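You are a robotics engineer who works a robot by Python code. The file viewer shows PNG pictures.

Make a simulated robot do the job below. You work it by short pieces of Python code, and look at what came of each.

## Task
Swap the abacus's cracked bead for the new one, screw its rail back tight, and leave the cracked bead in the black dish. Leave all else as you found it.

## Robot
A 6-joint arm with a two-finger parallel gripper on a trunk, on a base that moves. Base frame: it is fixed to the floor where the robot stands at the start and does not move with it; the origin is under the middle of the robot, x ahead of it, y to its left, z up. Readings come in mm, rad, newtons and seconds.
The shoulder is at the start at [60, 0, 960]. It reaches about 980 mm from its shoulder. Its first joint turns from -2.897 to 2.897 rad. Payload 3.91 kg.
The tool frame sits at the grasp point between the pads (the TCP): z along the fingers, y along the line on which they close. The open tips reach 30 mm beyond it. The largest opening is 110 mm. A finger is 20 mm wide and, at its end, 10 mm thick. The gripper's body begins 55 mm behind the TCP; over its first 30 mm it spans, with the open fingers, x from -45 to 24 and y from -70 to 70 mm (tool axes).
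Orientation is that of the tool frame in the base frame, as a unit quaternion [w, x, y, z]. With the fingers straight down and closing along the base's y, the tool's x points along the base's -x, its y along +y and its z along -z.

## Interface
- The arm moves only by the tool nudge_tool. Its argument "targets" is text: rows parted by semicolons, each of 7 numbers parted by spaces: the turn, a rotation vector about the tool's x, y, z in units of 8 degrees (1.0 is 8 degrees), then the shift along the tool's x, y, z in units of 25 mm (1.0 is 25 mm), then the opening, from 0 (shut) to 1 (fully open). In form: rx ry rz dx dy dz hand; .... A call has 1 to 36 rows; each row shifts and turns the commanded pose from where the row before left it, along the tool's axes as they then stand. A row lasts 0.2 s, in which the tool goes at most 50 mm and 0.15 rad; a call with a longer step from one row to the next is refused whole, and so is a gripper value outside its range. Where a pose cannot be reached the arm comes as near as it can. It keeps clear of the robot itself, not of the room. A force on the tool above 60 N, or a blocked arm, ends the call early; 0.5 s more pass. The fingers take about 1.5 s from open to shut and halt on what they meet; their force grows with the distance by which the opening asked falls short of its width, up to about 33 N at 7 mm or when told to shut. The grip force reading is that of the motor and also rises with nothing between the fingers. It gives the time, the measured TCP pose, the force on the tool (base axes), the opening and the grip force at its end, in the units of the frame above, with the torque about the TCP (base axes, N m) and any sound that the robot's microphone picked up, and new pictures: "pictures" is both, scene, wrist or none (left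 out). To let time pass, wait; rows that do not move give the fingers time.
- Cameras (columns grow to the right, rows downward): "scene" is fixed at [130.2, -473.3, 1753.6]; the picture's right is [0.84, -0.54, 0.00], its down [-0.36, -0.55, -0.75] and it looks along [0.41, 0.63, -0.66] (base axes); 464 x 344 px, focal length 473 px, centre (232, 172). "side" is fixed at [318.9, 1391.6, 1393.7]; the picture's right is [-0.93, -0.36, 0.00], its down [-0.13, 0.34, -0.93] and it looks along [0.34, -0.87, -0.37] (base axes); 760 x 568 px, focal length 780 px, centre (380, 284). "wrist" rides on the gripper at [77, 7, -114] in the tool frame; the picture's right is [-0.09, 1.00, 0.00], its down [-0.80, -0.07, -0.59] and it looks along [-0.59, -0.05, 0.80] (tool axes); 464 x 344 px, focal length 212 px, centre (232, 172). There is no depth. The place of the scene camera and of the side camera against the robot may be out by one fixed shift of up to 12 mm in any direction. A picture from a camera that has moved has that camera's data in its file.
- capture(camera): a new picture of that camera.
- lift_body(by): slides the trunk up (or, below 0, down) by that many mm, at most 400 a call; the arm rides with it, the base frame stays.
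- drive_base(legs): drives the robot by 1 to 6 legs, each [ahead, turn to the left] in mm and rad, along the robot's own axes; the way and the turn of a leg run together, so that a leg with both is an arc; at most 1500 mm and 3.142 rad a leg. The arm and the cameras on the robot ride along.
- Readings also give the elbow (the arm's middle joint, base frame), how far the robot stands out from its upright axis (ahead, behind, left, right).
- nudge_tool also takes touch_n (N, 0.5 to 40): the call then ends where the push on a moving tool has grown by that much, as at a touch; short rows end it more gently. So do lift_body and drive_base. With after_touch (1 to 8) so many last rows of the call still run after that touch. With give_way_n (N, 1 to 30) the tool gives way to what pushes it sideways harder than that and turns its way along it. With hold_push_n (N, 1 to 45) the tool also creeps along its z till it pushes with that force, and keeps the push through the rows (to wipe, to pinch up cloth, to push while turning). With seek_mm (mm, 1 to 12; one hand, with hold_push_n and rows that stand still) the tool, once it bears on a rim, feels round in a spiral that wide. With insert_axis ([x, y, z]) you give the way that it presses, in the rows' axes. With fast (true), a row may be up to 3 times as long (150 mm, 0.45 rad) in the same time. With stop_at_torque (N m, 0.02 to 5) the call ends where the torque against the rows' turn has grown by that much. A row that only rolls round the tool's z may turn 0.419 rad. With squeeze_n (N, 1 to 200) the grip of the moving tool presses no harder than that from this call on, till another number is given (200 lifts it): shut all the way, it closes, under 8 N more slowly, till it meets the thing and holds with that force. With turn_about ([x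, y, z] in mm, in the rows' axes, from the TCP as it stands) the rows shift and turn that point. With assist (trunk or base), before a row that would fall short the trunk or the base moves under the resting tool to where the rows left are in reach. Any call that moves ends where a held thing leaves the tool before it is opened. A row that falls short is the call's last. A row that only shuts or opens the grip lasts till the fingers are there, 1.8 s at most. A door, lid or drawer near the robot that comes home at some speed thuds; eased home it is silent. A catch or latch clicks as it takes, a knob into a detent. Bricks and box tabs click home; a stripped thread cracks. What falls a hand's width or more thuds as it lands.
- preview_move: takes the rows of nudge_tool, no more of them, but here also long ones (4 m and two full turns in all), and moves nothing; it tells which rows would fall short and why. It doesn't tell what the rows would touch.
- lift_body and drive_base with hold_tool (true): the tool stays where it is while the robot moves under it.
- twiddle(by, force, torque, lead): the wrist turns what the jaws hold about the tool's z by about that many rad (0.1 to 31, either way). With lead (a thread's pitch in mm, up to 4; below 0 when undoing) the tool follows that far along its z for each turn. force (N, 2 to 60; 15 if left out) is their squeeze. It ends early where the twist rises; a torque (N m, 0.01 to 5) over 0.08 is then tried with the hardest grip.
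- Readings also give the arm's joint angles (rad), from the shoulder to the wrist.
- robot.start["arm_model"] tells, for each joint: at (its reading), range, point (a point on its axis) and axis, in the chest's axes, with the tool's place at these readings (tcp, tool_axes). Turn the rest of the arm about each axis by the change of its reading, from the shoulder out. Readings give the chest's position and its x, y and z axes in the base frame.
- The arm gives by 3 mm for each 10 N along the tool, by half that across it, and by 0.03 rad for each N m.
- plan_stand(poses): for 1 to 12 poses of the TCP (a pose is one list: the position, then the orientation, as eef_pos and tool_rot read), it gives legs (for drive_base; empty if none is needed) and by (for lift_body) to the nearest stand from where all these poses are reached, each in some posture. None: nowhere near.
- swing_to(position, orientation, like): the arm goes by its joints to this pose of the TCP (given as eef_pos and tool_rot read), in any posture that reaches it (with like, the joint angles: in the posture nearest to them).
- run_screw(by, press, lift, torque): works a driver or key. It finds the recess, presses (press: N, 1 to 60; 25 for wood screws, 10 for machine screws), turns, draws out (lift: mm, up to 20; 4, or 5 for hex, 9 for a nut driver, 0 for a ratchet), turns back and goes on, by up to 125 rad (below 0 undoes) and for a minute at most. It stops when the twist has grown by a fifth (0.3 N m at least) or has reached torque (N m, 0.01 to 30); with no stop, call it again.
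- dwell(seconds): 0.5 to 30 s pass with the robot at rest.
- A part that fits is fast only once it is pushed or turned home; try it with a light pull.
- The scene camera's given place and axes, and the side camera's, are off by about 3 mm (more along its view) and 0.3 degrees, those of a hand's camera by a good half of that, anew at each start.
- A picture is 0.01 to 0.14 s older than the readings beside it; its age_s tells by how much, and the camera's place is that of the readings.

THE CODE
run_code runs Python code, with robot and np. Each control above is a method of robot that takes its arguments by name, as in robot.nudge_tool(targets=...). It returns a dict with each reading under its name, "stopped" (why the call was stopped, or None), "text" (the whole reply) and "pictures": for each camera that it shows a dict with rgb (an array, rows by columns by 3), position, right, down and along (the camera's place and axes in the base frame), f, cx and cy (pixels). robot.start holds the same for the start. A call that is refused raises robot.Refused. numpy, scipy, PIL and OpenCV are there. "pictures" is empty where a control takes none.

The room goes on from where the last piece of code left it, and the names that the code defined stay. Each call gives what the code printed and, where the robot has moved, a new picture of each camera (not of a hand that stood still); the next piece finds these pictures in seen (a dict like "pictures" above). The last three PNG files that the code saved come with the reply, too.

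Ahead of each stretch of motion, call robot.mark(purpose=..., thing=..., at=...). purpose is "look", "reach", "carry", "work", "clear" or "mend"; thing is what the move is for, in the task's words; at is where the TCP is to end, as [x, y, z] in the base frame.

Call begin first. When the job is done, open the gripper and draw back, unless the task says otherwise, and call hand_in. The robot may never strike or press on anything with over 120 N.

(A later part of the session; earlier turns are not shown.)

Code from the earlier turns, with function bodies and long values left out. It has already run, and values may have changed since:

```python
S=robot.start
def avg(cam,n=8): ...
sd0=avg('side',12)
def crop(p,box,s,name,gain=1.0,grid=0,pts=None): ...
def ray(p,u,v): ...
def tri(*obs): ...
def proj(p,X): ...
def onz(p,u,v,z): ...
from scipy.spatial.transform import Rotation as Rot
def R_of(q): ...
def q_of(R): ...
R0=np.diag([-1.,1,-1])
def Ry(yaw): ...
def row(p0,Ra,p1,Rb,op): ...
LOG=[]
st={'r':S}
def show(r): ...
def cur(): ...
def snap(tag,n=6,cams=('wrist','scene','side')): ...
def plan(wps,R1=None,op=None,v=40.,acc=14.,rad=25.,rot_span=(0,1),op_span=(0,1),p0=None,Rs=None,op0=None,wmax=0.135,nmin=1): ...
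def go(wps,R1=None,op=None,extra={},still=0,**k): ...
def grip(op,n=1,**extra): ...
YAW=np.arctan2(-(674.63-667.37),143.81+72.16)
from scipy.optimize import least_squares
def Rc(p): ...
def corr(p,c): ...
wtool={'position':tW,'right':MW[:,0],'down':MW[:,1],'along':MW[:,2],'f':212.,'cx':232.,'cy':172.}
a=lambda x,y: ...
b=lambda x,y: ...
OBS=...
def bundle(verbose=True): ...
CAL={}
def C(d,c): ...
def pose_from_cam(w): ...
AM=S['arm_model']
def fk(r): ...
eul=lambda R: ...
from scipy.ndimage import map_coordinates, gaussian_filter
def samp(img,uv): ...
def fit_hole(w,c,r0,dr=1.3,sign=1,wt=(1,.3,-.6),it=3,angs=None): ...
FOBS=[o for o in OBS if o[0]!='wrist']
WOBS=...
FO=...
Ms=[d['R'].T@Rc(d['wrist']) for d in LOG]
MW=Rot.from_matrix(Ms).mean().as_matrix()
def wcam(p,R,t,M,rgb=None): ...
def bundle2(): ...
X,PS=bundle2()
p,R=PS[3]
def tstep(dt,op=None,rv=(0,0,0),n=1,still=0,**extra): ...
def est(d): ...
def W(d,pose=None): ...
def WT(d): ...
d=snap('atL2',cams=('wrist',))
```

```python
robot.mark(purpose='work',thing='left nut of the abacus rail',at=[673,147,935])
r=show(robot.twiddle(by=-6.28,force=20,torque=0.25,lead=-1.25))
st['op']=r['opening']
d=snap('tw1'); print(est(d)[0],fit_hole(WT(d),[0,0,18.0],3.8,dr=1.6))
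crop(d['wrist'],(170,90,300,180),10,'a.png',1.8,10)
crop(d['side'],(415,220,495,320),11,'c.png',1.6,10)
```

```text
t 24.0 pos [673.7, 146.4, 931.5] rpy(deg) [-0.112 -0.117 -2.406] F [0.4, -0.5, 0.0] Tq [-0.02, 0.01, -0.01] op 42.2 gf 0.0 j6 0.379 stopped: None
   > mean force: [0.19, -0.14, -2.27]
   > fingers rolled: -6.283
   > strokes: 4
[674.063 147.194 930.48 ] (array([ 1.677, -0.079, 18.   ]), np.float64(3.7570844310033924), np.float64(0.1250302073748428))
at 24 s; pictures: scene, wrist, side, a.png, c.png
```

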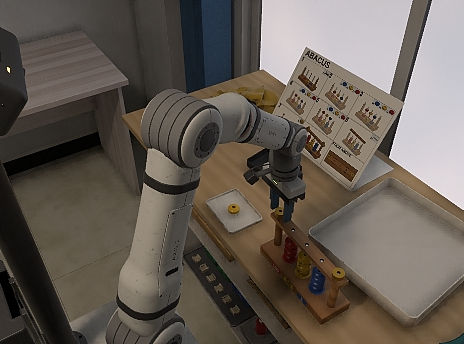

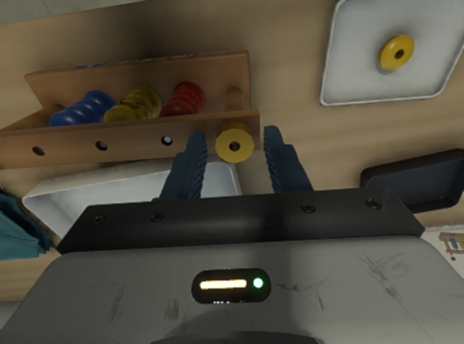

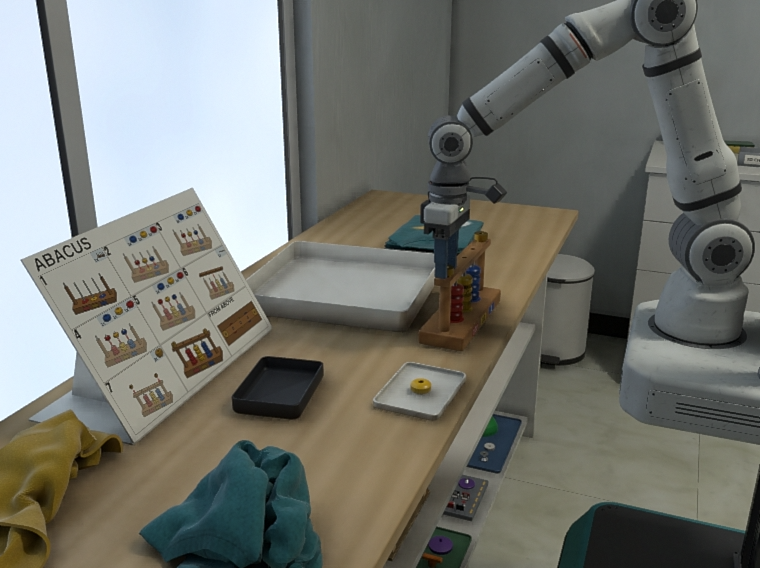

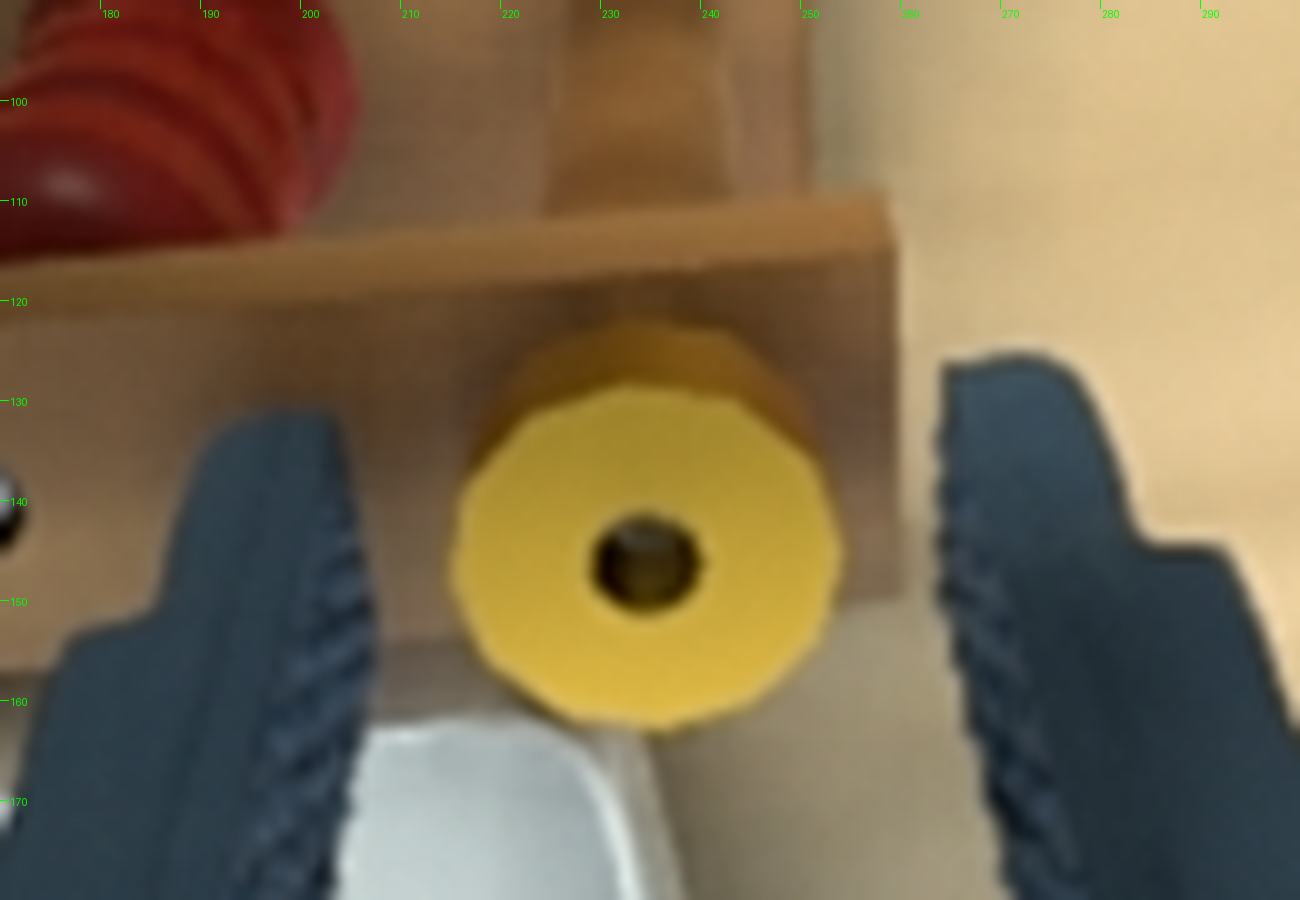

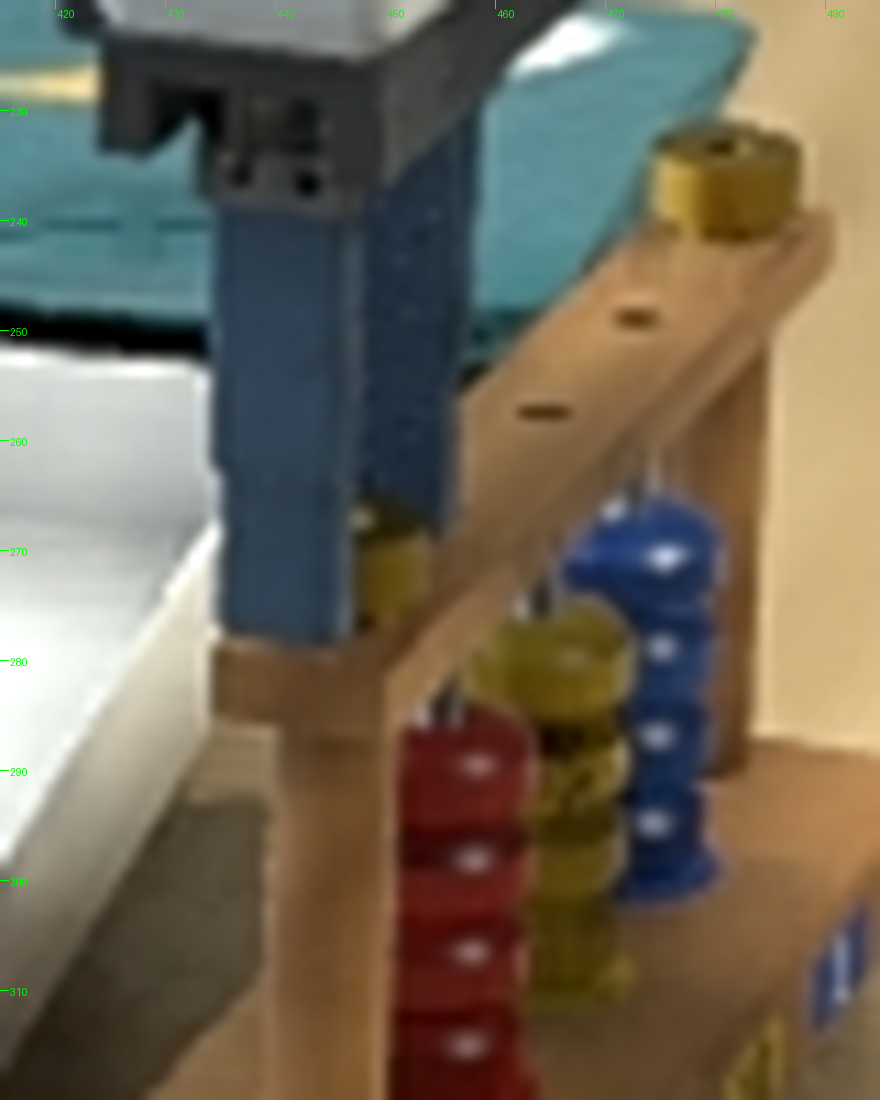

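```python
SP=np.linalg.norm(X['hR']-X['hB'])/2; print(SP,np.linalg.norm(X['nutL']-X['nutR'])/4)
ZR=892.4
def railfit(d,ks=('hR','hY','hB')):
    w=W(d); out={}
    for k in ks:
        c,rr,e=fit_hole(w,[X[k][0],X[k][1],ZR],4.3,dr=1.5,wt=(1,.2,-1)); out[k]=c; print('  ',k,c,round(rr,2),round(e,2))
    return out
for i in (3,4,5):
    d=LOG[i]; print(d['tag'],est(d)[0]); o=railfit(d); w=W(d)
    stud=(o['hR']+o['hY']+o['hB'])/3+(o['hR']-o['hB'])
    c,rr,e=fit_hole(w,X['nutL'],3.8,dr=1.8); oo,dd=ray(w,*proj(w,c)); t=(stud[0]-oo[0])/dd[0]
    print('   stud',stud,'nut',oo+t*dd,rr,e)
    print('   outer',fit_hole(w,c,13.2,dr=1.2,sign=-1,wt=(.5,.5,-1.2),angs=np.linspace(-1.7,1.7,40)))
```

```text
54.11492370502668 53.97083171975579
atL [672.051 146.656 927.461]
   hR [670.938  93.419 892.4  ] 4.32 0.2
   hY [669.261  39.123 892.4  ] 4.25 0.14
   hB [667.592 -14.973 892.4  ] 4.34 0.11
   stud [672.61  147.582 892.4  ] nut [672.61  147.105 909.771] 3.783032752327242 0.15008444066760535
   outer (array([673.271, 147.126, 908.83 ]), np.float64(13.630692961150123), np.float64(0.3777003341415248))
atL2 [673.523 146.704 927.094]
   hR [670.849  93.131 892.4  ] 4.31 0.17
   hY [669.032  38.996 892.4  ] 4.24 0.16
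   hB [667.494 -15.358 892.4  ] 4.4 0.1
   stud [672.48  147.412 892.4  ] nut [672.48  146.871 909.62 ] 3.8409815362410917 0.08719732493135188
   outer (array([673.074, 146.83 , 908.83 ]), np.float64(13.594226592313127), np.float64(0.3913114547396025))
tw1 [674.063 147.194 930.48 ]
   hR [671.576  93.119 892.4  ] 4.24 0.14
   hY [669.608  38.678 892.4  ] 4.27 0.14
   hB [667.88  -15.538 892.4  ] 4.41 0.08
   stud [673.385 147.41  892.4  ] nut [673.385 147.017 910.763] 3.8615914608363675 0.12219680588131612
   outer (array([674.575, 146.85 , 908.83 ]), np.float64(13.792672056631021), np.float64(0.3597062347632462))
at 24 s; pictures: none, as the robot has not moved
```

```python
tstep([0.6,0,2.5],op=36)
r=show(robot.twiddle(by=-12.57,force=15,lead=-1.0))
st['op']=r['opening']
def nutL_state(d):
    print(d['tag'],est(d)[0],eul(est(d)[1])); o=railfit(d); w=W(d); p,R=est(d)
    stud=(o['hR']+o['hY']+o['hB'])/3+(o['hR']-o['hB'])
    c,rr,e=fit_hole(w,p+R@[0,0,19],3.8,dr=1.8); oo,dd=ray(w,*proj(w,c)); t=(stud[0]-oo[0])/dd[0]
    print('   stud',stud,'nut',oo+t*dd,rr,e,'in tool',R.T@(oo+t*dd-p))
d=snap('tw2'); nutL_state(d)
crop(d['wrist'],(170,90,300,180),10,'a.png',1.8,10)
crop(d['side'],(415,220,495,320),11,'c.png',1.6,10)
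```

```text
t 24.8 pos [674.3, 148.8, 926.5] rpy(deg) [-0.112 -0.117 -2.406] F [0.2, -0.4, -0.4] Tq [0.01, 0.0, -0.02] op 36.4 gf 0.1 j6 0.38 stopped: None
   > joints allow a turn about the tool's z of: [2.618, -3.316]
t 57.0 pos [675.2, 146.7, 931.9] rpy(deg) [ 0.109  0.46  -1.375] F [0.4, 0.6, 0.0] Tq [-0.02, 0.0, 0.03] op 42.4 gf 0.0 j6 0.347 stopped: None
   > mean force: [-0.45, 0.01, -0.67]
   > fingers rolled: -12.566
   > strokes: 6
tw2 [674.375 146.917 930.211] [ 0.11   0.549 -1.272]
   hR [671.584  93.101 892.4  ] 4.21 0.15
   hY [669.747  38.858 892.4  ] 4.22 0.13
   hB [667.755 -15.405 892.4  ] 4.38 0.1
   stud [673.525 147.358 892.4  ] nut [673.525 146.914 913.621] 3.8406079932986175 0.08690968130070005 in tool [ 0.691 -0.054 16.598]
at 57 s; pictures: scene, wrist, side, a.png, c.png
```

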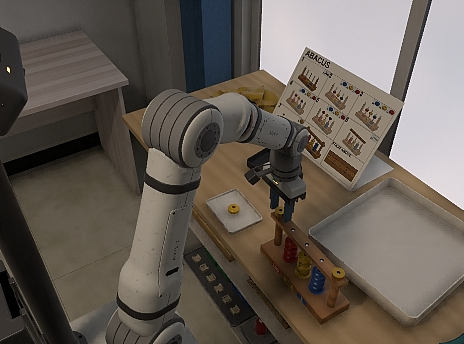

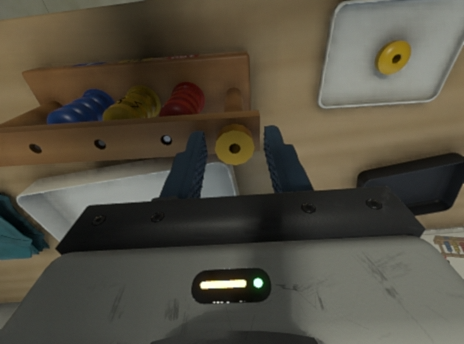

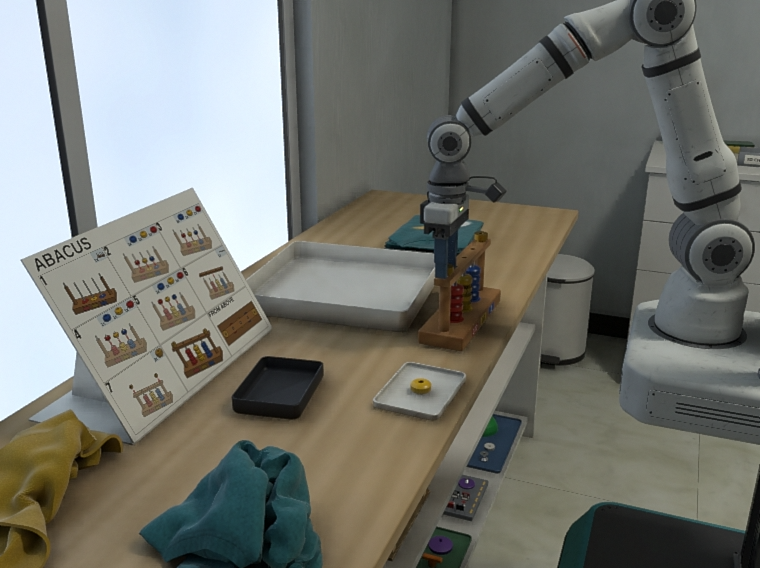

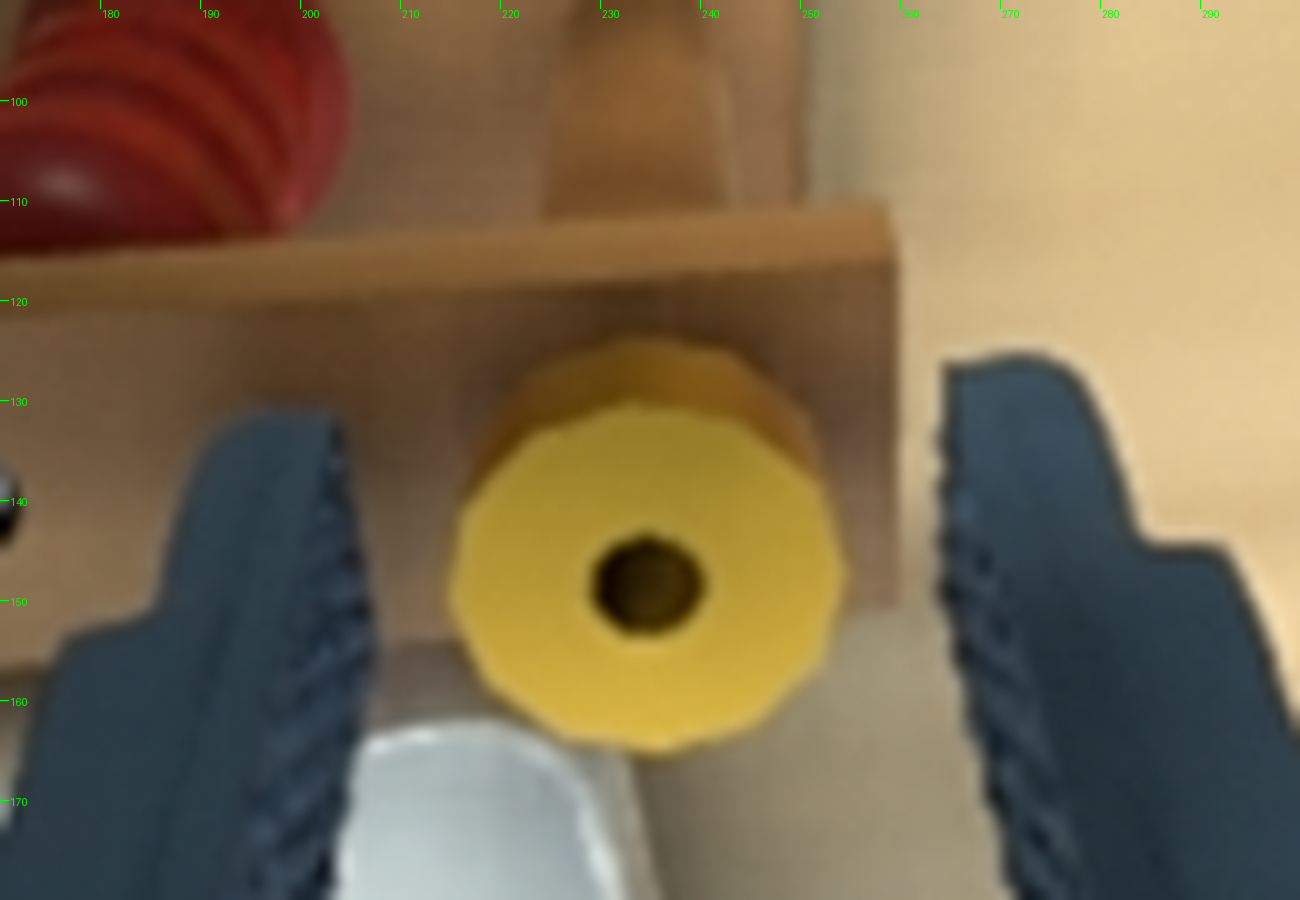

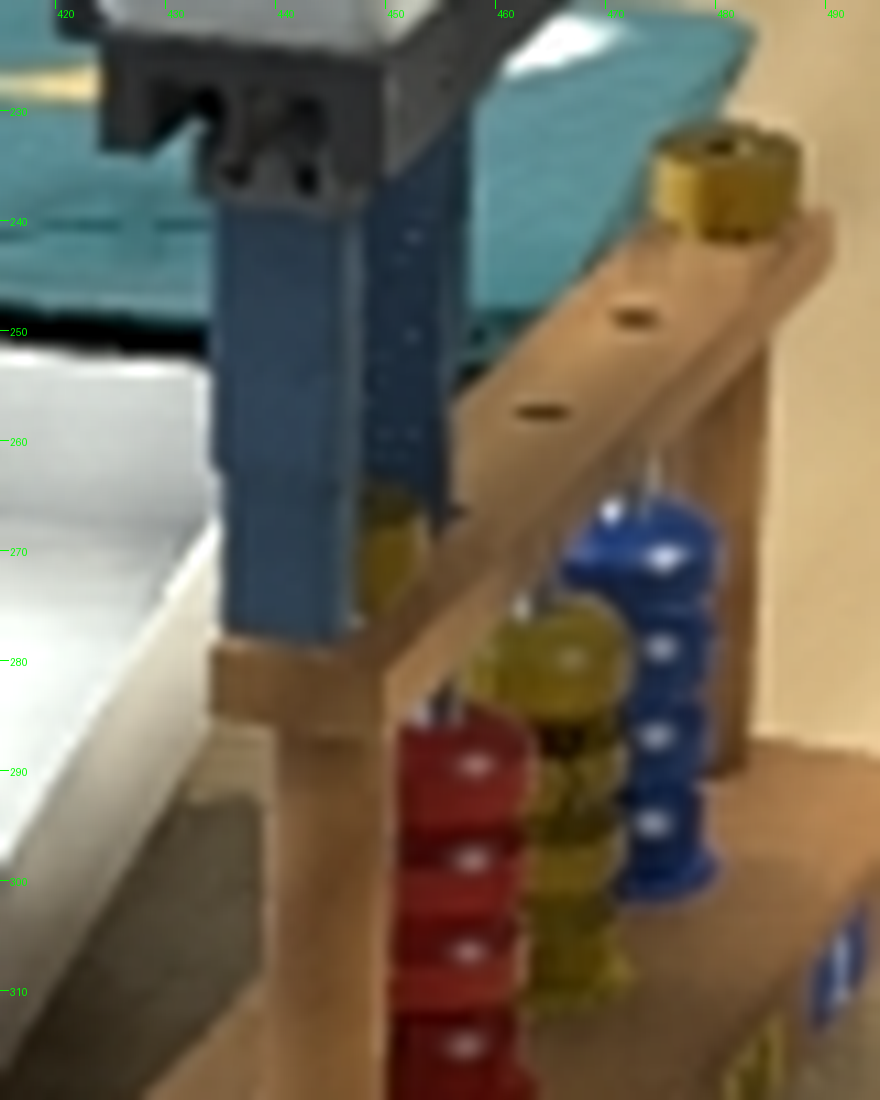

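```python
r=show(robot.twiddle(by=-31,force=15,lead=-1.25))
d=snap('tw3'); nutL_state(d)
crop(d['wrist'],(170,90,300,180),10,'a.png',1.8,10)
crop(d['side'],(415,220,495,320),11,'c.png',1.6,10)
crop(d['scene'],(255,175,320,250),12,'b.png',1.6,10)
```

```text
t 77.4 pos [675.3, 146.7, 937.9] rpy(deg) [  0.456   0.042 169.445] F [0.2, 0.8, -0.4] Tq [-0.04, 0.01, -0.01] op 27.3 gf 12.8 j6 -2.62 stopped: it has come off its thread and is still held
   > fingers rolled: -9.25
   > strokes: 4
   > stopped: it has come off its thread and is still held
tw3 [675.008 146.907 937.115] [  0.422   0.047 169.548]
   hR [671.61   93.128 892.4  ] 4.46 0.08
   hY [669.291  38.913 892.4  ] 4.48 0.1
   hB [667.194 -15.455 892.4  ] 4.56 0.57
   stud [673.781 147.446 892.4  ] nut [673.781 147.065 917.72 ] 3.688557821801328 0.06724986515017797 in tool [-1.252 -0.076 19.394]
at 77 s; pictures: scene, wrist, side, a.png, c.png, b.png
```

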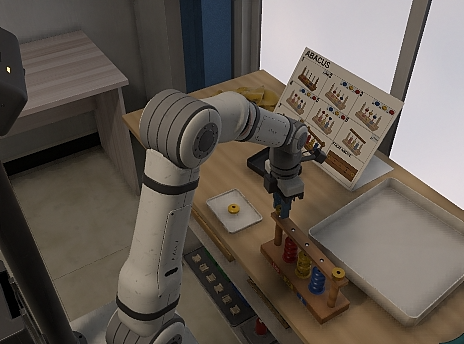

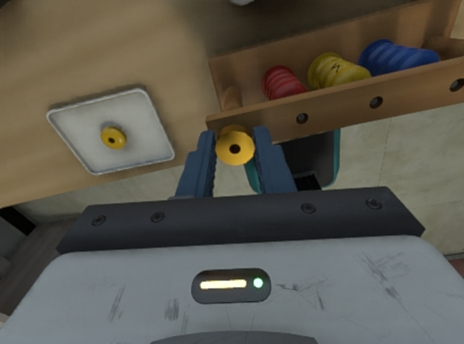

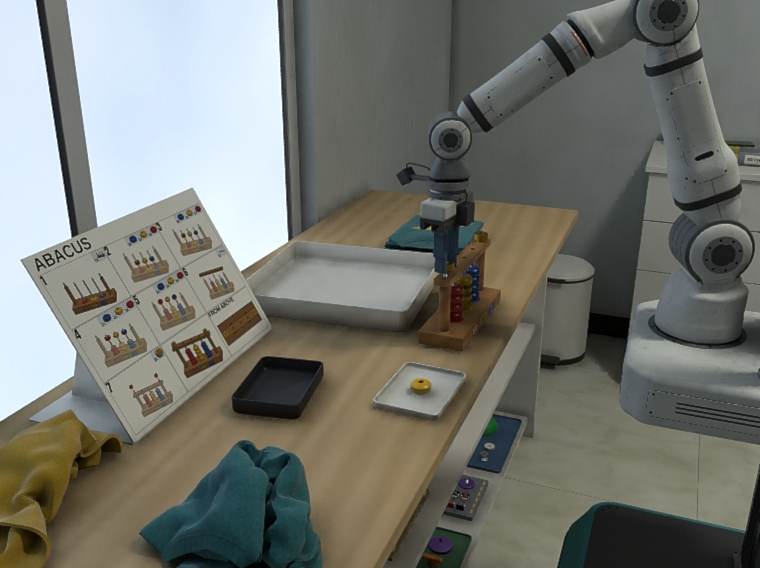

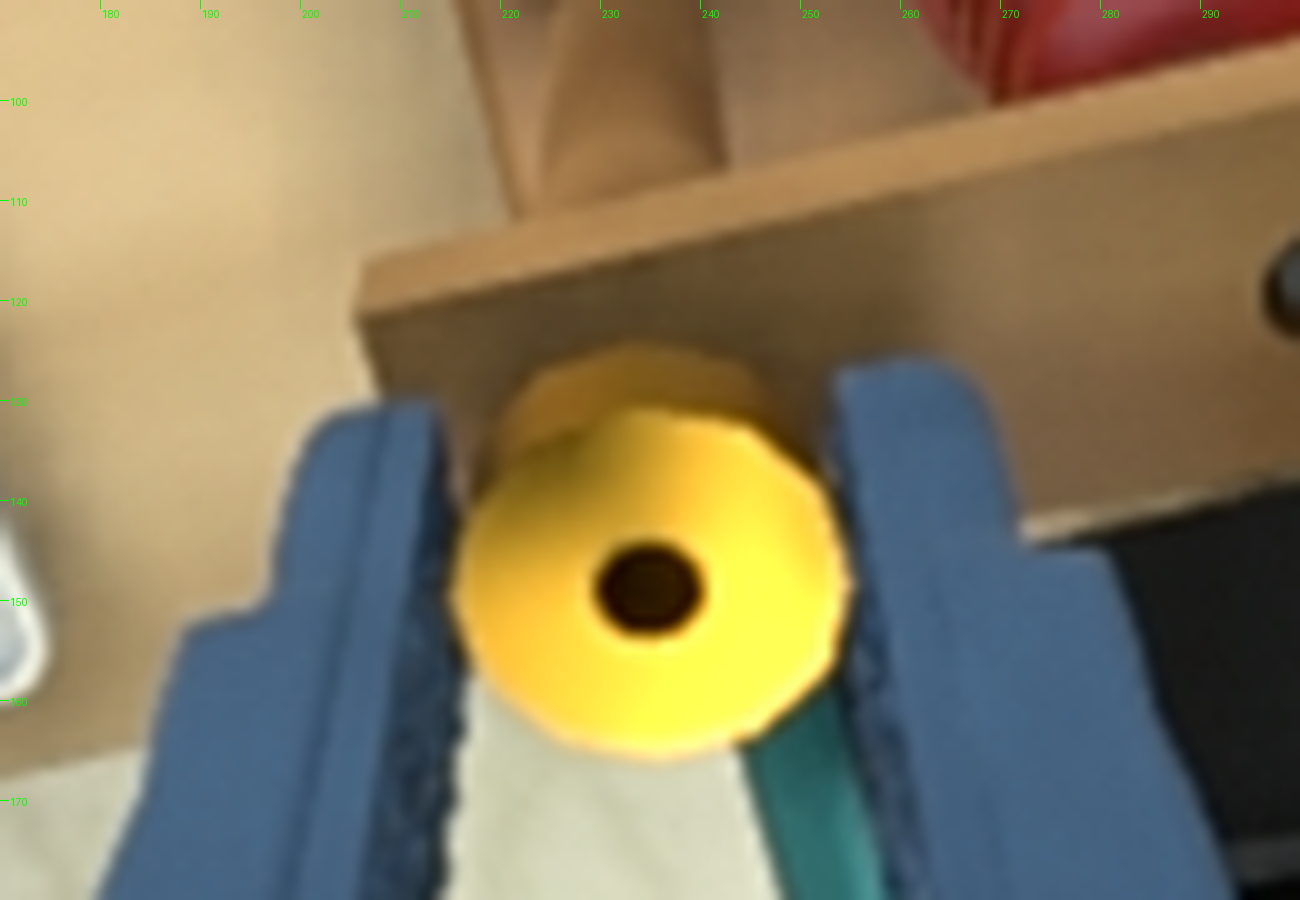

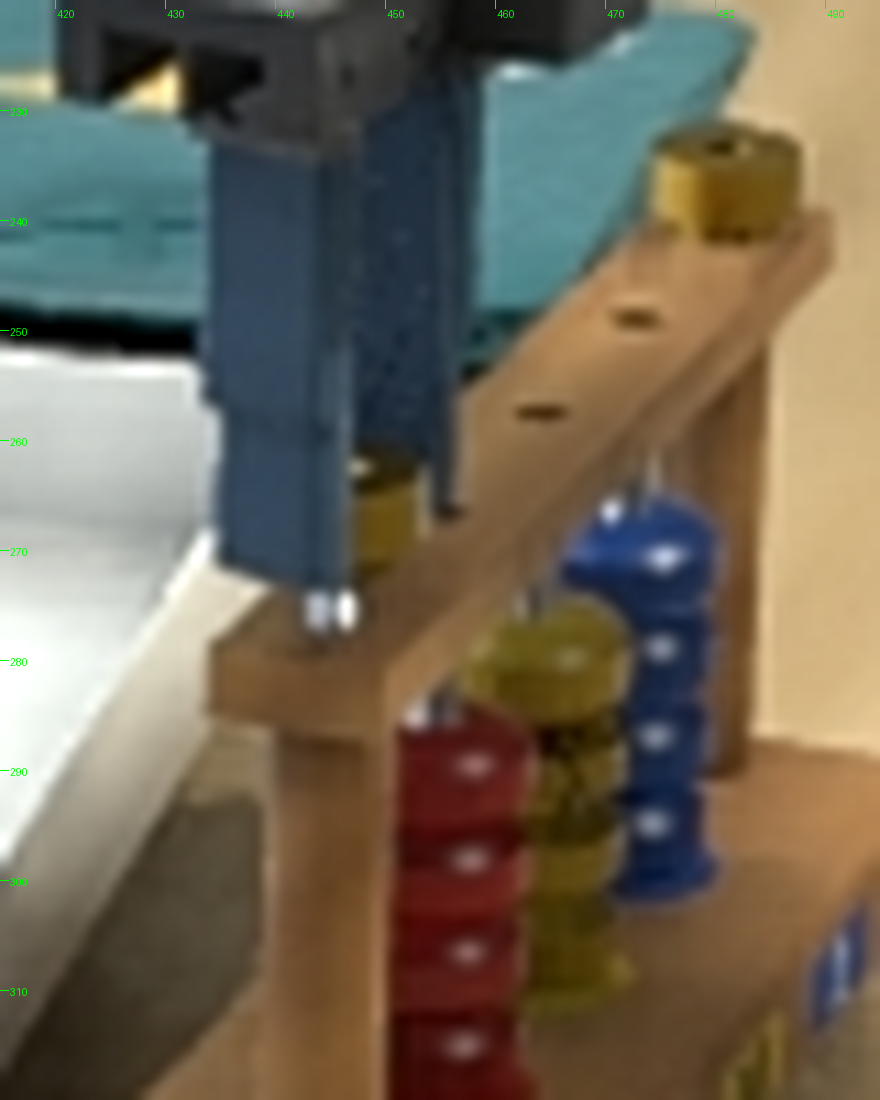

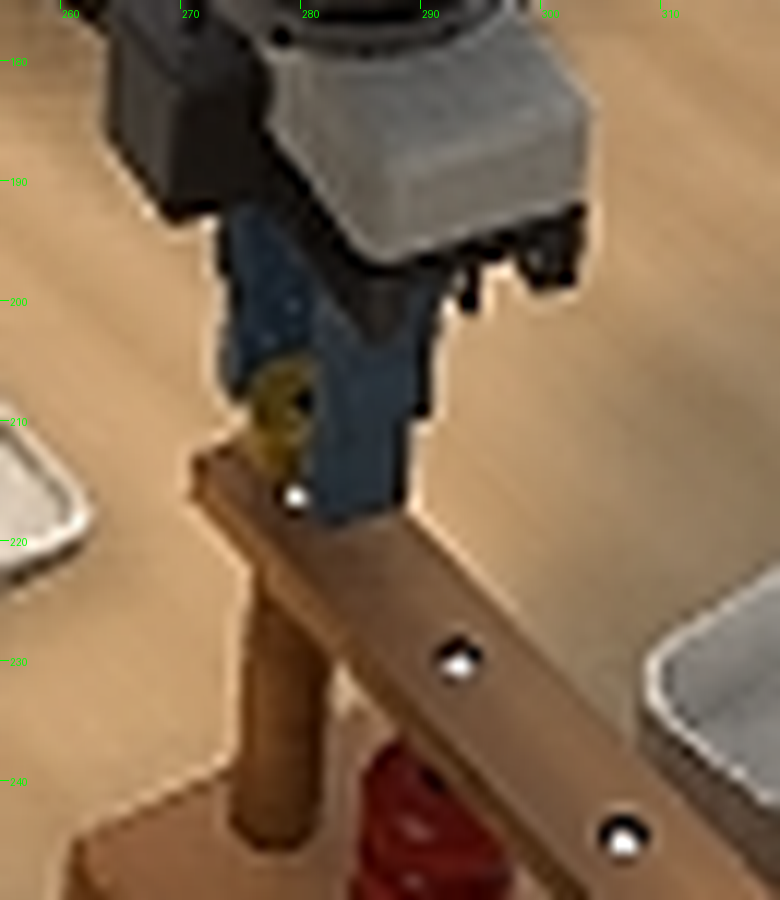

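```python
robot.mark(purpose='carry',thing='left nut, to the big tray',at=[835,60,800])
st['op']=0
p,R=cur()
r=go([[675,146.8,975],[835,60,950],[835,60,810]],Ry(np.pi/2+YAW),op=0,rad=[22,60],rot_span=(0.06,0.92),extra={'squeeze_n':15})
d=snap('nutL_tray')
crop(d['wrist'],(0,0,464,230),3,'a.png',1.5,20)
print(fit_hole(WT(d),[0,0,18.5],3.8,dr=1.6),fit_hole(WT(LOG[-2]),[0,0,18.5],3.8,dr=1.6))
crop(d['side'],(415,220,495,320),11,'c.png',1.6,10)
```

```text
rows 16 target [835  60 810]
t 81.1 pos [833.9, 60.5, 809.2] rpy(deg) [ 0.242  0.084 88.379] F [-0.7, 0.2, -0.7] Tq [0.02, -0.04, -0.01] op 27.3 gf 12.8 j6 -1.438 stopped: None
   > joints allow a turn about the tool's z of: [4.363, -1.571]
(array([-0.769, -0.009, 18.5  ]), np.float64(4.193465619058226), np.float64(0.07829733116308615)) (array([-0.728, -0.037, 18.5  ]), np.float64(3.6770866871729275), np.float64(0.05876044463240916))
at 81 s; pictures: scene, wrist, side, a.png, c.png
```

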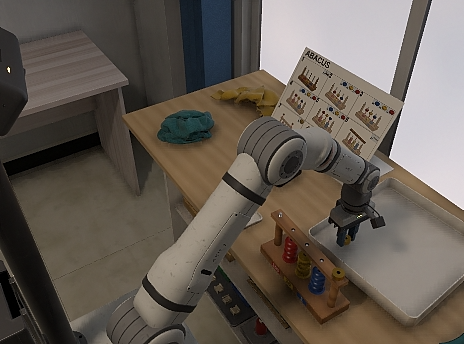

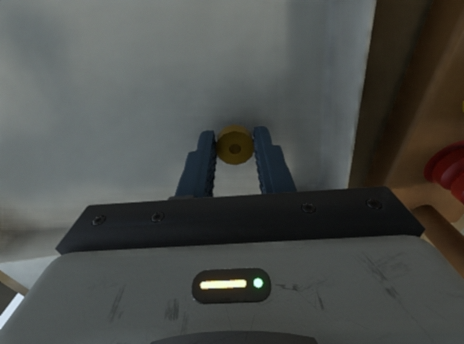

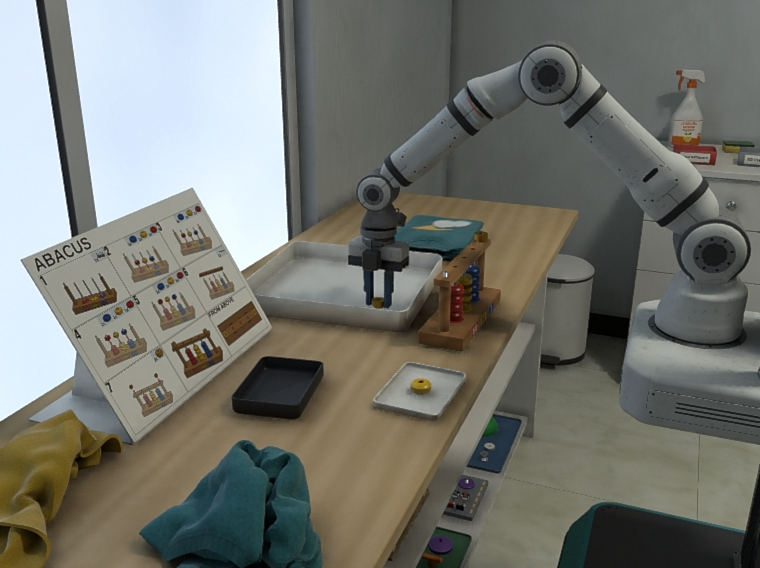

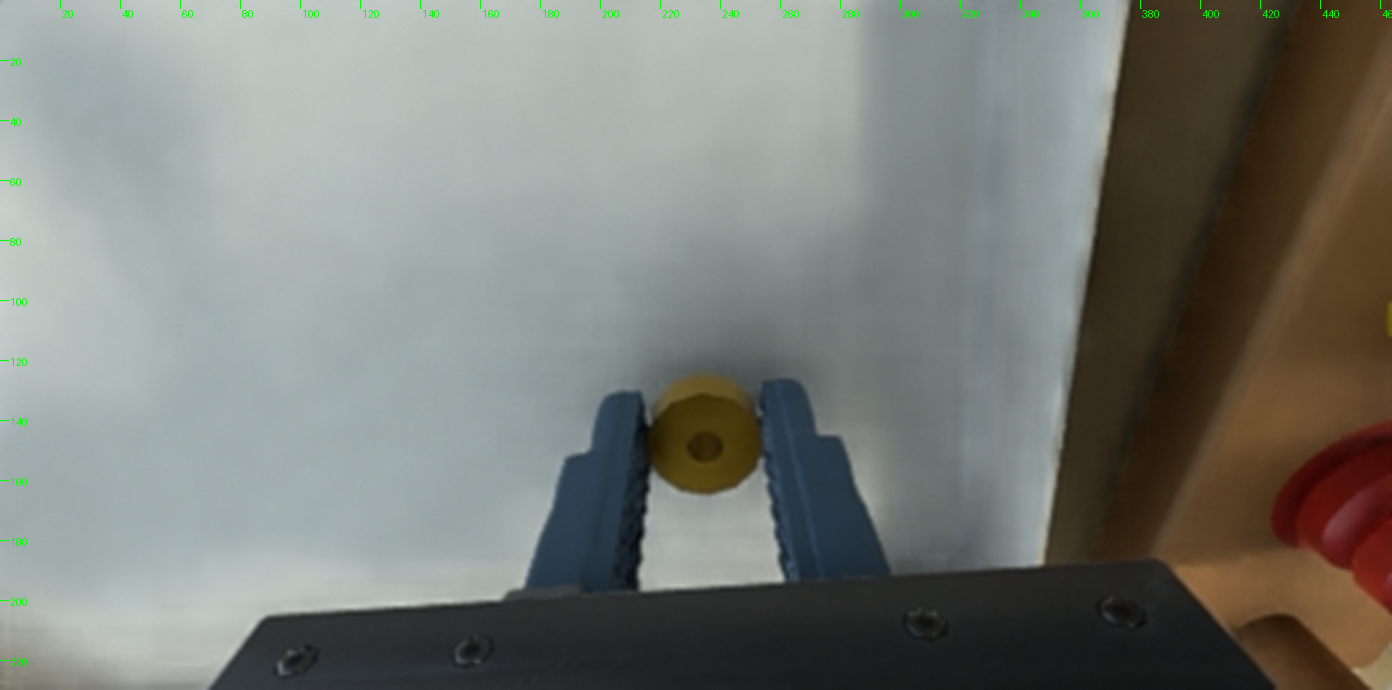

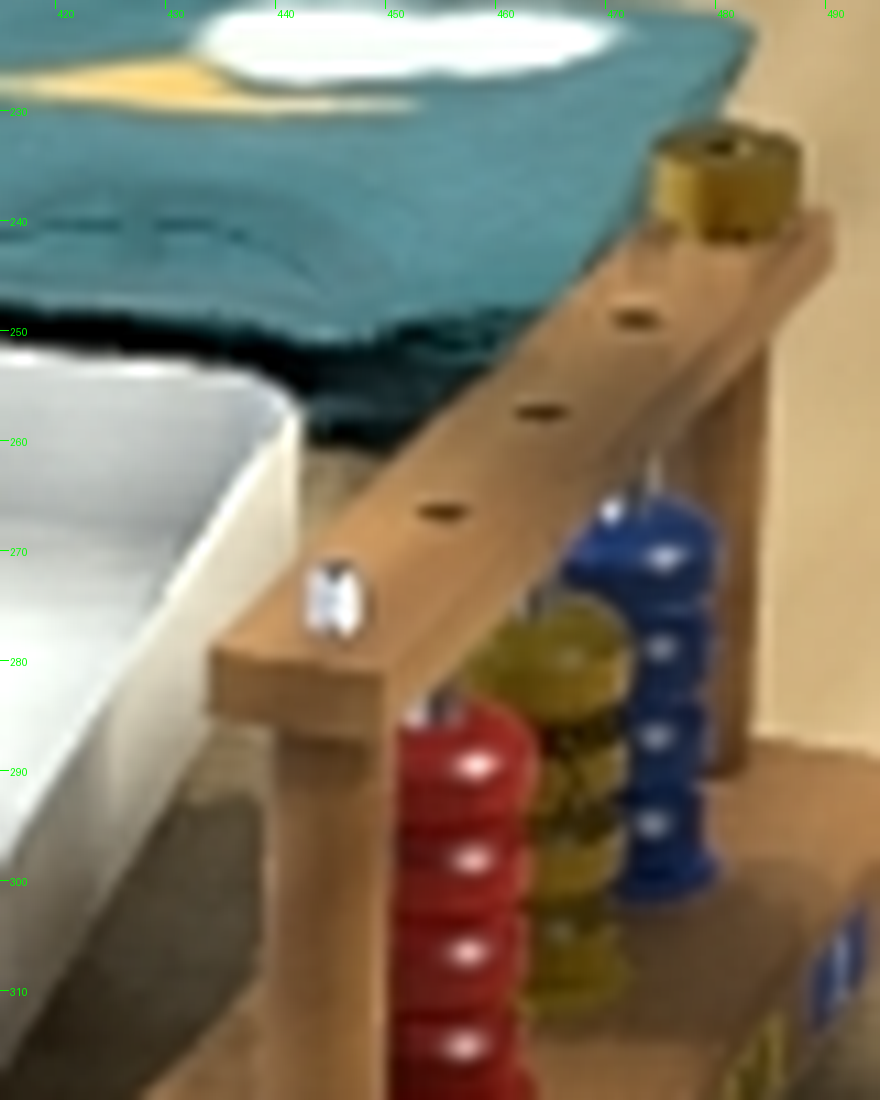

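```python
def down(steps,touch=2.0,op=None,lat=(0,0),**extra):
    """straight down in the base frame in the given row lengths; lat = base xy correction spread over first row"""
    if op is None: op=st['op']
    p,R=cur(); rows=[]
    for i,s in enumerate(steps):
        dv=R.T@np.array([lat[0]*(i==0),lat[1]*(i==0),-s])/25
        rows.append('0 0 0 %.5f %.5f %.5f %.5f'%(*dv,op/110))
    if touch: extra['touch_n']=touch
    st['op']=op
    return show(robot.nudge_tool(targets='; '.join(rows),**extra))
r=down([3,2]+[1.2]*10)
```

```text
t 83.5 pos [833.8, 61.5, 797.2] rpy(deg) [ 0.242  0.084 88.379] F [0.0, 0.2, 0.0] Tq [0.01, 0.04, 0.0] op 27.3 gf 12.5 j6 -1.438 stopped: stopped in row 10: the force on the tool changed by as much as was asked; the commanded pose now lies on the row's line, as far along as the tool got
   > joints allow a turn about the tool's z of: [4.363, -1.571]
   > stopped in row 10: the force on the tool changed by as much as was asked; the commanded pose now lies on the row's line, as far along as the tool got
at 84 s; pictures: scene, wrist, side
```

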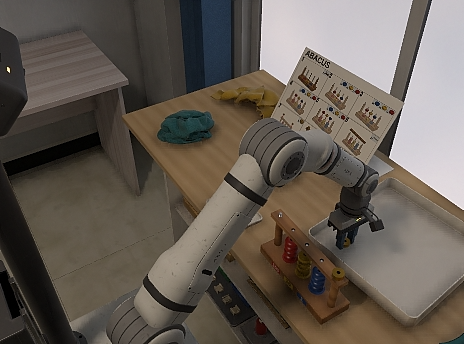

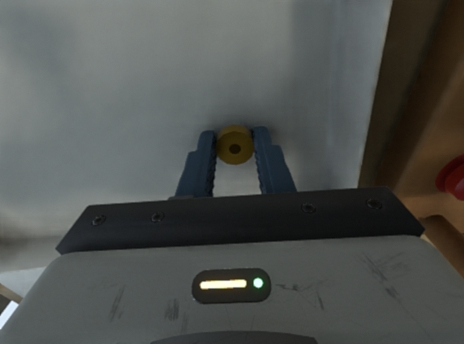

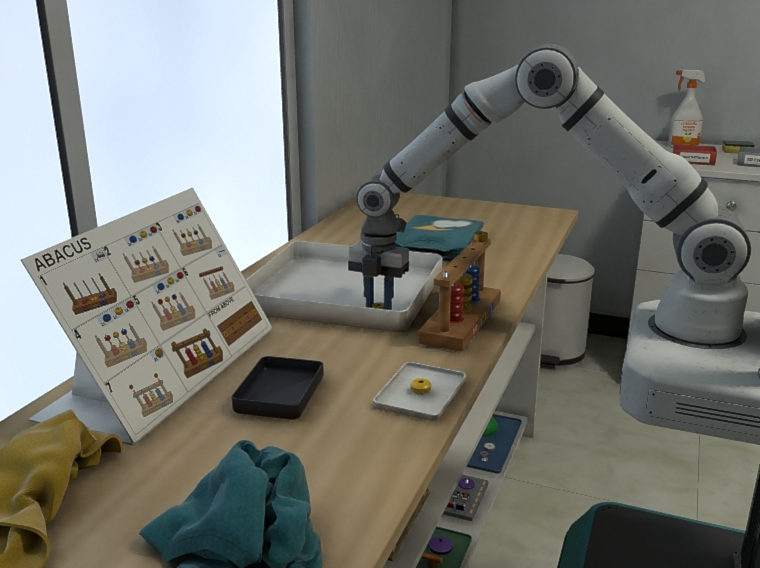

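```python
def cur():
    r=st['r']; w=robot.capture(camera='wrist')['pictures']['wrist']
    return est({'wrist':w,'r':r,'p':np.array(r['eef_pos'],float),'R':R_of(r['tool_rot'])})
def snap(tag,n=6,cams=('wrist','scene','side')):
    r=st['r']; d={'tag':tag,'p':np.array(r['eef_pos'],float),'R':R_of(r['tool_rot']),'op':r['opening'],'r':r}
    for c in cams: d[c]=avg(c,n)
    LOG.append(d); return d
robot.mark(purpose='clear',thing='left nut',at=[834,61,797])
grip(42)
d=snap('nutL_set',cams=('wrist',)); p,R=est(d); c=fit_hole(WT(d),[0,0,18.0],3.8,dr=1.6); print(p,c)
PARK={'nutL':p+R@c[0]}; print(PARK)
robot.mark(purpose='reach',thing='right nut of the abacus rail',at=[666,-69,927])
r=go([[834,61,975],[665.9,-69.3,990],[665.9,-69.3,950]],Ry(YAW),rad=[70,25],rot_span=(0.06,0.92))
d=snap('overR'); print(est(d)[0],eul(est(d)[1])); o=railfit(d); w=W(d)
print(fit_hole(w,[665.9,-69.3,909.3],3.8,dr=1.8))
crop(d['wrist'],(0,0,464,230),3,'a.png',1.5,20)
```

```text
t 84.1 pos [834.0, 61.5, 796.9] rpy(deg) [ 0.242  0.084 88.379] F [0.1, 0.3, 0.2] Tq [0.0, 0.03, -0.04] op 42.1 gf 0.1 j6 -1.438 stopped: None
   > mean force: [-0.24, 0.21, 0.53]
   > joints allow a turn about the tool's z of: [4.363, -1.571]
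[834.165  61.425 796.482] (array([-0.717,  0.105, 18.   ]), np.float64(3.962716889250551), np.float64(0.0532709197157459))
{'nutL': array([834.016,  62.129, 778.482])}
rows 17 target [665.9 -69.3 950. ]
t 88.0 pos [664.7, -70.1, 951.1] rpy(deg) [ 0.002 -0.115 -2.292] F [0.1, 0.3, 0.3] Tq [0.0, -0.01, 0.01] op 42.1 gf 0.1 j6 -0.126 stopped: None
   > joints allow a turn about the tool's z of: [3.142, -2.793]
[664.647 -69.871 950.075] [ 0.003 -0.106 -2.294]
   hR [673.49   94.174 892.4  ] 4.48 0.13
   hY [671.035  39.532 892.4  ] 4.47 0.25
   hB [668.443 -14.92  892.4  ] 4.22 0.12
(array([666.078, -68.847, 909.3  ]), np.float64(3.802353345589131), np.float64(0.14557410229014303))
at 88 s; pictures: scene, wrist, side, a.png
```

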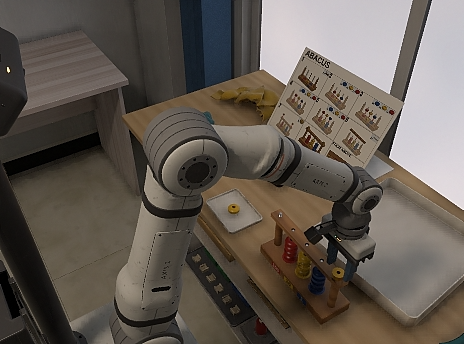

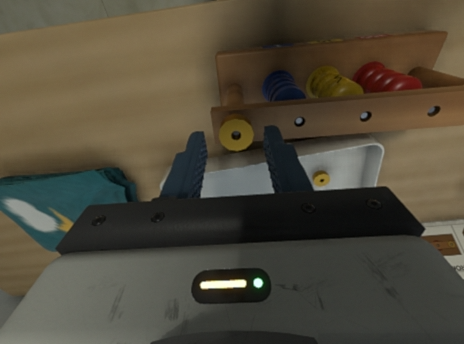

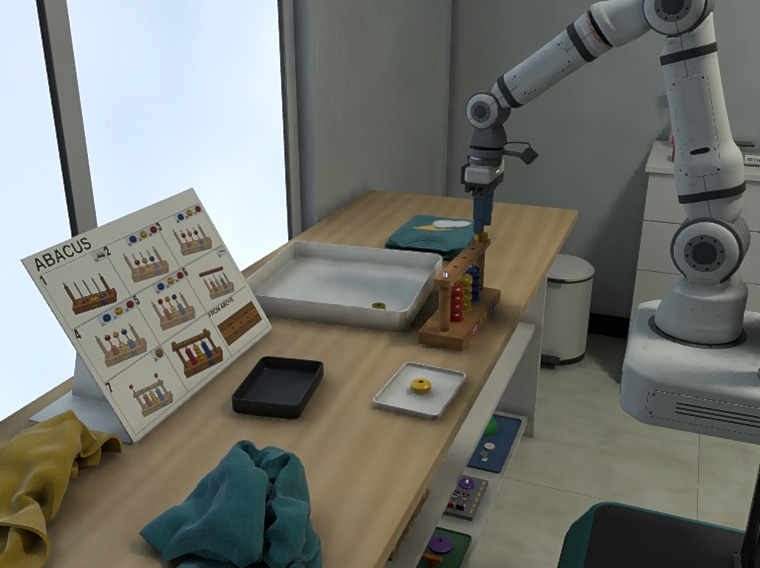

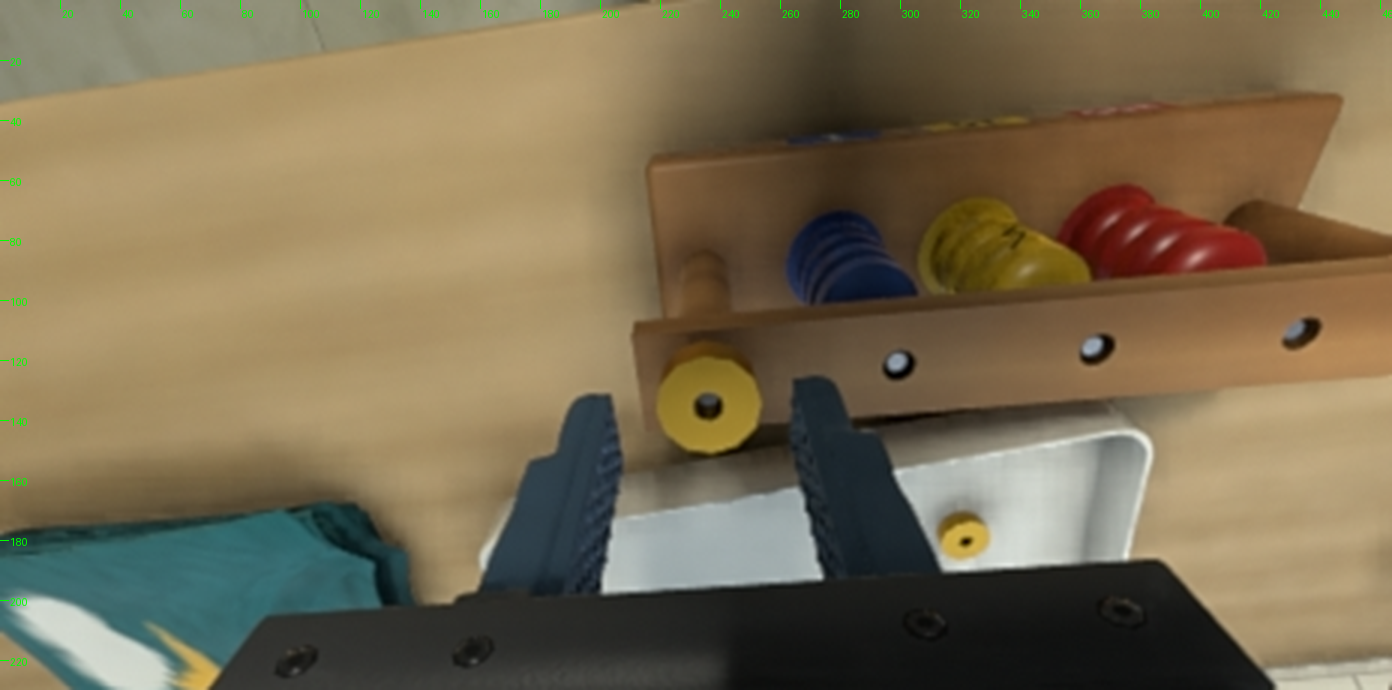

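```python
print([(i,d['tag']) for i,d in enumerate(LOG)])
for k in ('hR','hY','hB','nutR'): X[k+'2']=X[k]+[.5,-.6,0]
for i,ks in ((4,['nutL','hR','hY','hB','bead']),(6,['hR2','hY2','hB2','bead']),(7,['hR2','hY2','bead']),(10,['nutR2','hR2','hY2','hB2'])):
    w=W(LOG[i])
    for k in ks:
        c,rr,e=fit_hole(w,X[k],3.8 if k.startswith('nut') else 4.3,dr=1.6,wt=(1,.2,-1),it=4); print(i,k,c,round(rr,2),round(e,2),proj(w,c)); WOBS.append((i,k,proj(w,c),.15 if k!='bead' else .3))
X,PS=bundle2()
for i in PS: print(i,PS[i][0]-est(LOG[i])[0],eul(PS[i][1])-eul(est(LOG[i])[1]))
```

```text
[(0, 'start'), (1, 'drive'), (2, 'overL'), (3, 'atL'), (4, 'atL2'), (5, 'tw1'), (6, 'tw2'), (7, 'tw3'), (8, 'nutL_tray'), (9, 'nutL_set'), (10, 'overR')]
4 nutL [672.789 146.832 908.83 ] 3.74 0.11 [235.054 147.439]
4 hR [670.85   93.13  892.407] 4.32 0.18 [166.412 142.383]
4 hY [669.021  39.006 892.41 ] 4.24 0.16 [100.012 148.032]
4 hB [667.485 -15.348 892.41 ] 4.4 0.1 [ 36.03  153.807]
4 bead [656.02  330.754 779.547] 3.91 0.23 [400.933  55.149]
6 hR2 [671.577  93.105 892.407] 4.21 0.16 [166.667 139.731]
6 hY2 [669.741  38.869 892.41 ] 4.22 0.14 [100.207 144.351]
6 hB2 [667.757 -15.383 892.41 ] 4.38 0.1 [ 35.476 148.683]
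6 bead [656.09  330.15  779.547] 3.87 0.2 [396.485  58.866]
7 hR2 [671.615  93.14  892.407] 4.46 0.08 [302.052 118.649]
7 hY2 [669.301  38.923 892.41 ] 4.48 0.11 [376.09  102.812]
7 bead [656.19  330.809 779.547] 3.54 0.24 [111.575 140.519]
10 nutR2 [666.221 -68.873 908.803] 3.69 0.16 [236.141 135.272]
10 hR2 [673.476  94.165 892.407] 4.48 0.14 [433.862 111.261]
10 hY2 [671.029  39.521 892.41 ] 4.47 0.25 [365.458 116.531]
10 hB2 [668.439 -14.927 892.41 ] 4.22 0.13 [299.386 121.452]
code14:51: RuntimeWarning: invalid value encountered in sqrt
  sd=np.sqrt(np.diag(np.linalg.inv(s.jac.T@s.jac)))
('wrist', 'f', array([-0.057, -0.65 ]))
('wrist', 'f', array([0.656, 0.096]))
('wrist', 'f', array([-0.735,  0.055]))
('side', 'f', array([-0.959,  0.695]))
('scene', 'f', array([ 0.099, -0.606]))
('side', 'f', array([-0.038, -0.562]))
cost 51.63725426364226 tT [  75.711    4.713 -112.426] [0.42  0.315 0.703] tN [  77.288    6.569 -114.058] rot [-0.003 -0.031 -0.171] finger [ 9.751  0.764 29.927]
baseNL [631.793 166.727 786.759] [0.912 1.107 1.676]
baseNR [623.85  -86.091 786.084] [0.994 1.535 1.778]
bead [656.183 331.194 779.621] [0.391 0.522 0.888]
hB [667.925 -14.965 892.737] [0.439 0.712 0.848]
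hB2 [667.894 -15.135 893.585] [0.347 0.322 0.789]
hR [671.204  93.37  892.725] [0.376 0.365 0.847]
hR2 [672.142  93.184 893.622] [0.266 0.257 0.75 ]
hY [669.56   39.211 892.725] [0.396 0.521 0.847]
hY2 [670.016  39.055 893.613] [0.274 0.287 0.745]
nutL [673.159 147.095 909.11 ] [0.384 0.275 0.827]
nutR [665.947 -68.893 909.099] [0.509 0.891 0.834]
nutR2 [748.365 -76.124 745.337] [nan nan nan]
0 [ 0.082  0.126 -0.253] [-0.008  0.017  0.028]
1 [-0.041 -0.235  0.261] [-0.028 -0.012 -0.023]
2 [ 0.143 -0.204  0.482] [-0.003  0.012  0.004]
3 [ 0.123 -0.002  0.066] [ 0.022 -0.003 -0.004]
4 [0.352 0.212 0.155] [ 0.051 -0.018 -0.012]
6 [0.214 0.142 1.058] [ 0.044 -0.036 -0.042]
7 [ 0.231 -0.116  0.557] [ 0.002  0.009 -0.021]
10 [-0.259 -0.021  0.418] [-0.037  0.01   0.053]
at 88 s; pictures: none, as the robot has not moved
```

```python
WOBS=[o for o in WOBS if o[1]!='nutR2']; X.pop('nutR2')
ZR=893.1
w=W(LOG[10]); c,_,_=fit_hole(w,[665.9,-69.3,909.6],3.8,dr=1.8); print(c)
r=go([[c[0],c[1],938],[c[0],c[1],926.3]],Ry(YAW),op=38,v=12,acc=6)
d=snap('atR',cams=('wrist',)); p,R=est(d); print(p,eul(R),fit_hole(WT(d),[0,0,p[2]-909.6],3.8,dr=1.8))
```

```text
[665.962 -68.827 909.6  ]
rows 4 target [666.  -68.8 926.3]
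t 89.0 pos [667.3, -67.8, 926.4] rpy(deg) [ 0.002 -0.115 -1.833] F [-0.6, 0.0, -0.2] Tq [0.04, 0.01, -0.02] op 38.4 gf 0.1 j6 -0.131 stopped: None
   > joints allow a turn about the tool's z of: [3.142, -2.793]
[666.192 -68.397 926.203] [-0.073 -0.11  -1.756] (array([ 1.602,  0.108, 16.603]), np.float64(3.804737471534531), np.float64(0.07969485447704514))
at 89 s; pictures: scene, wrist, side
```

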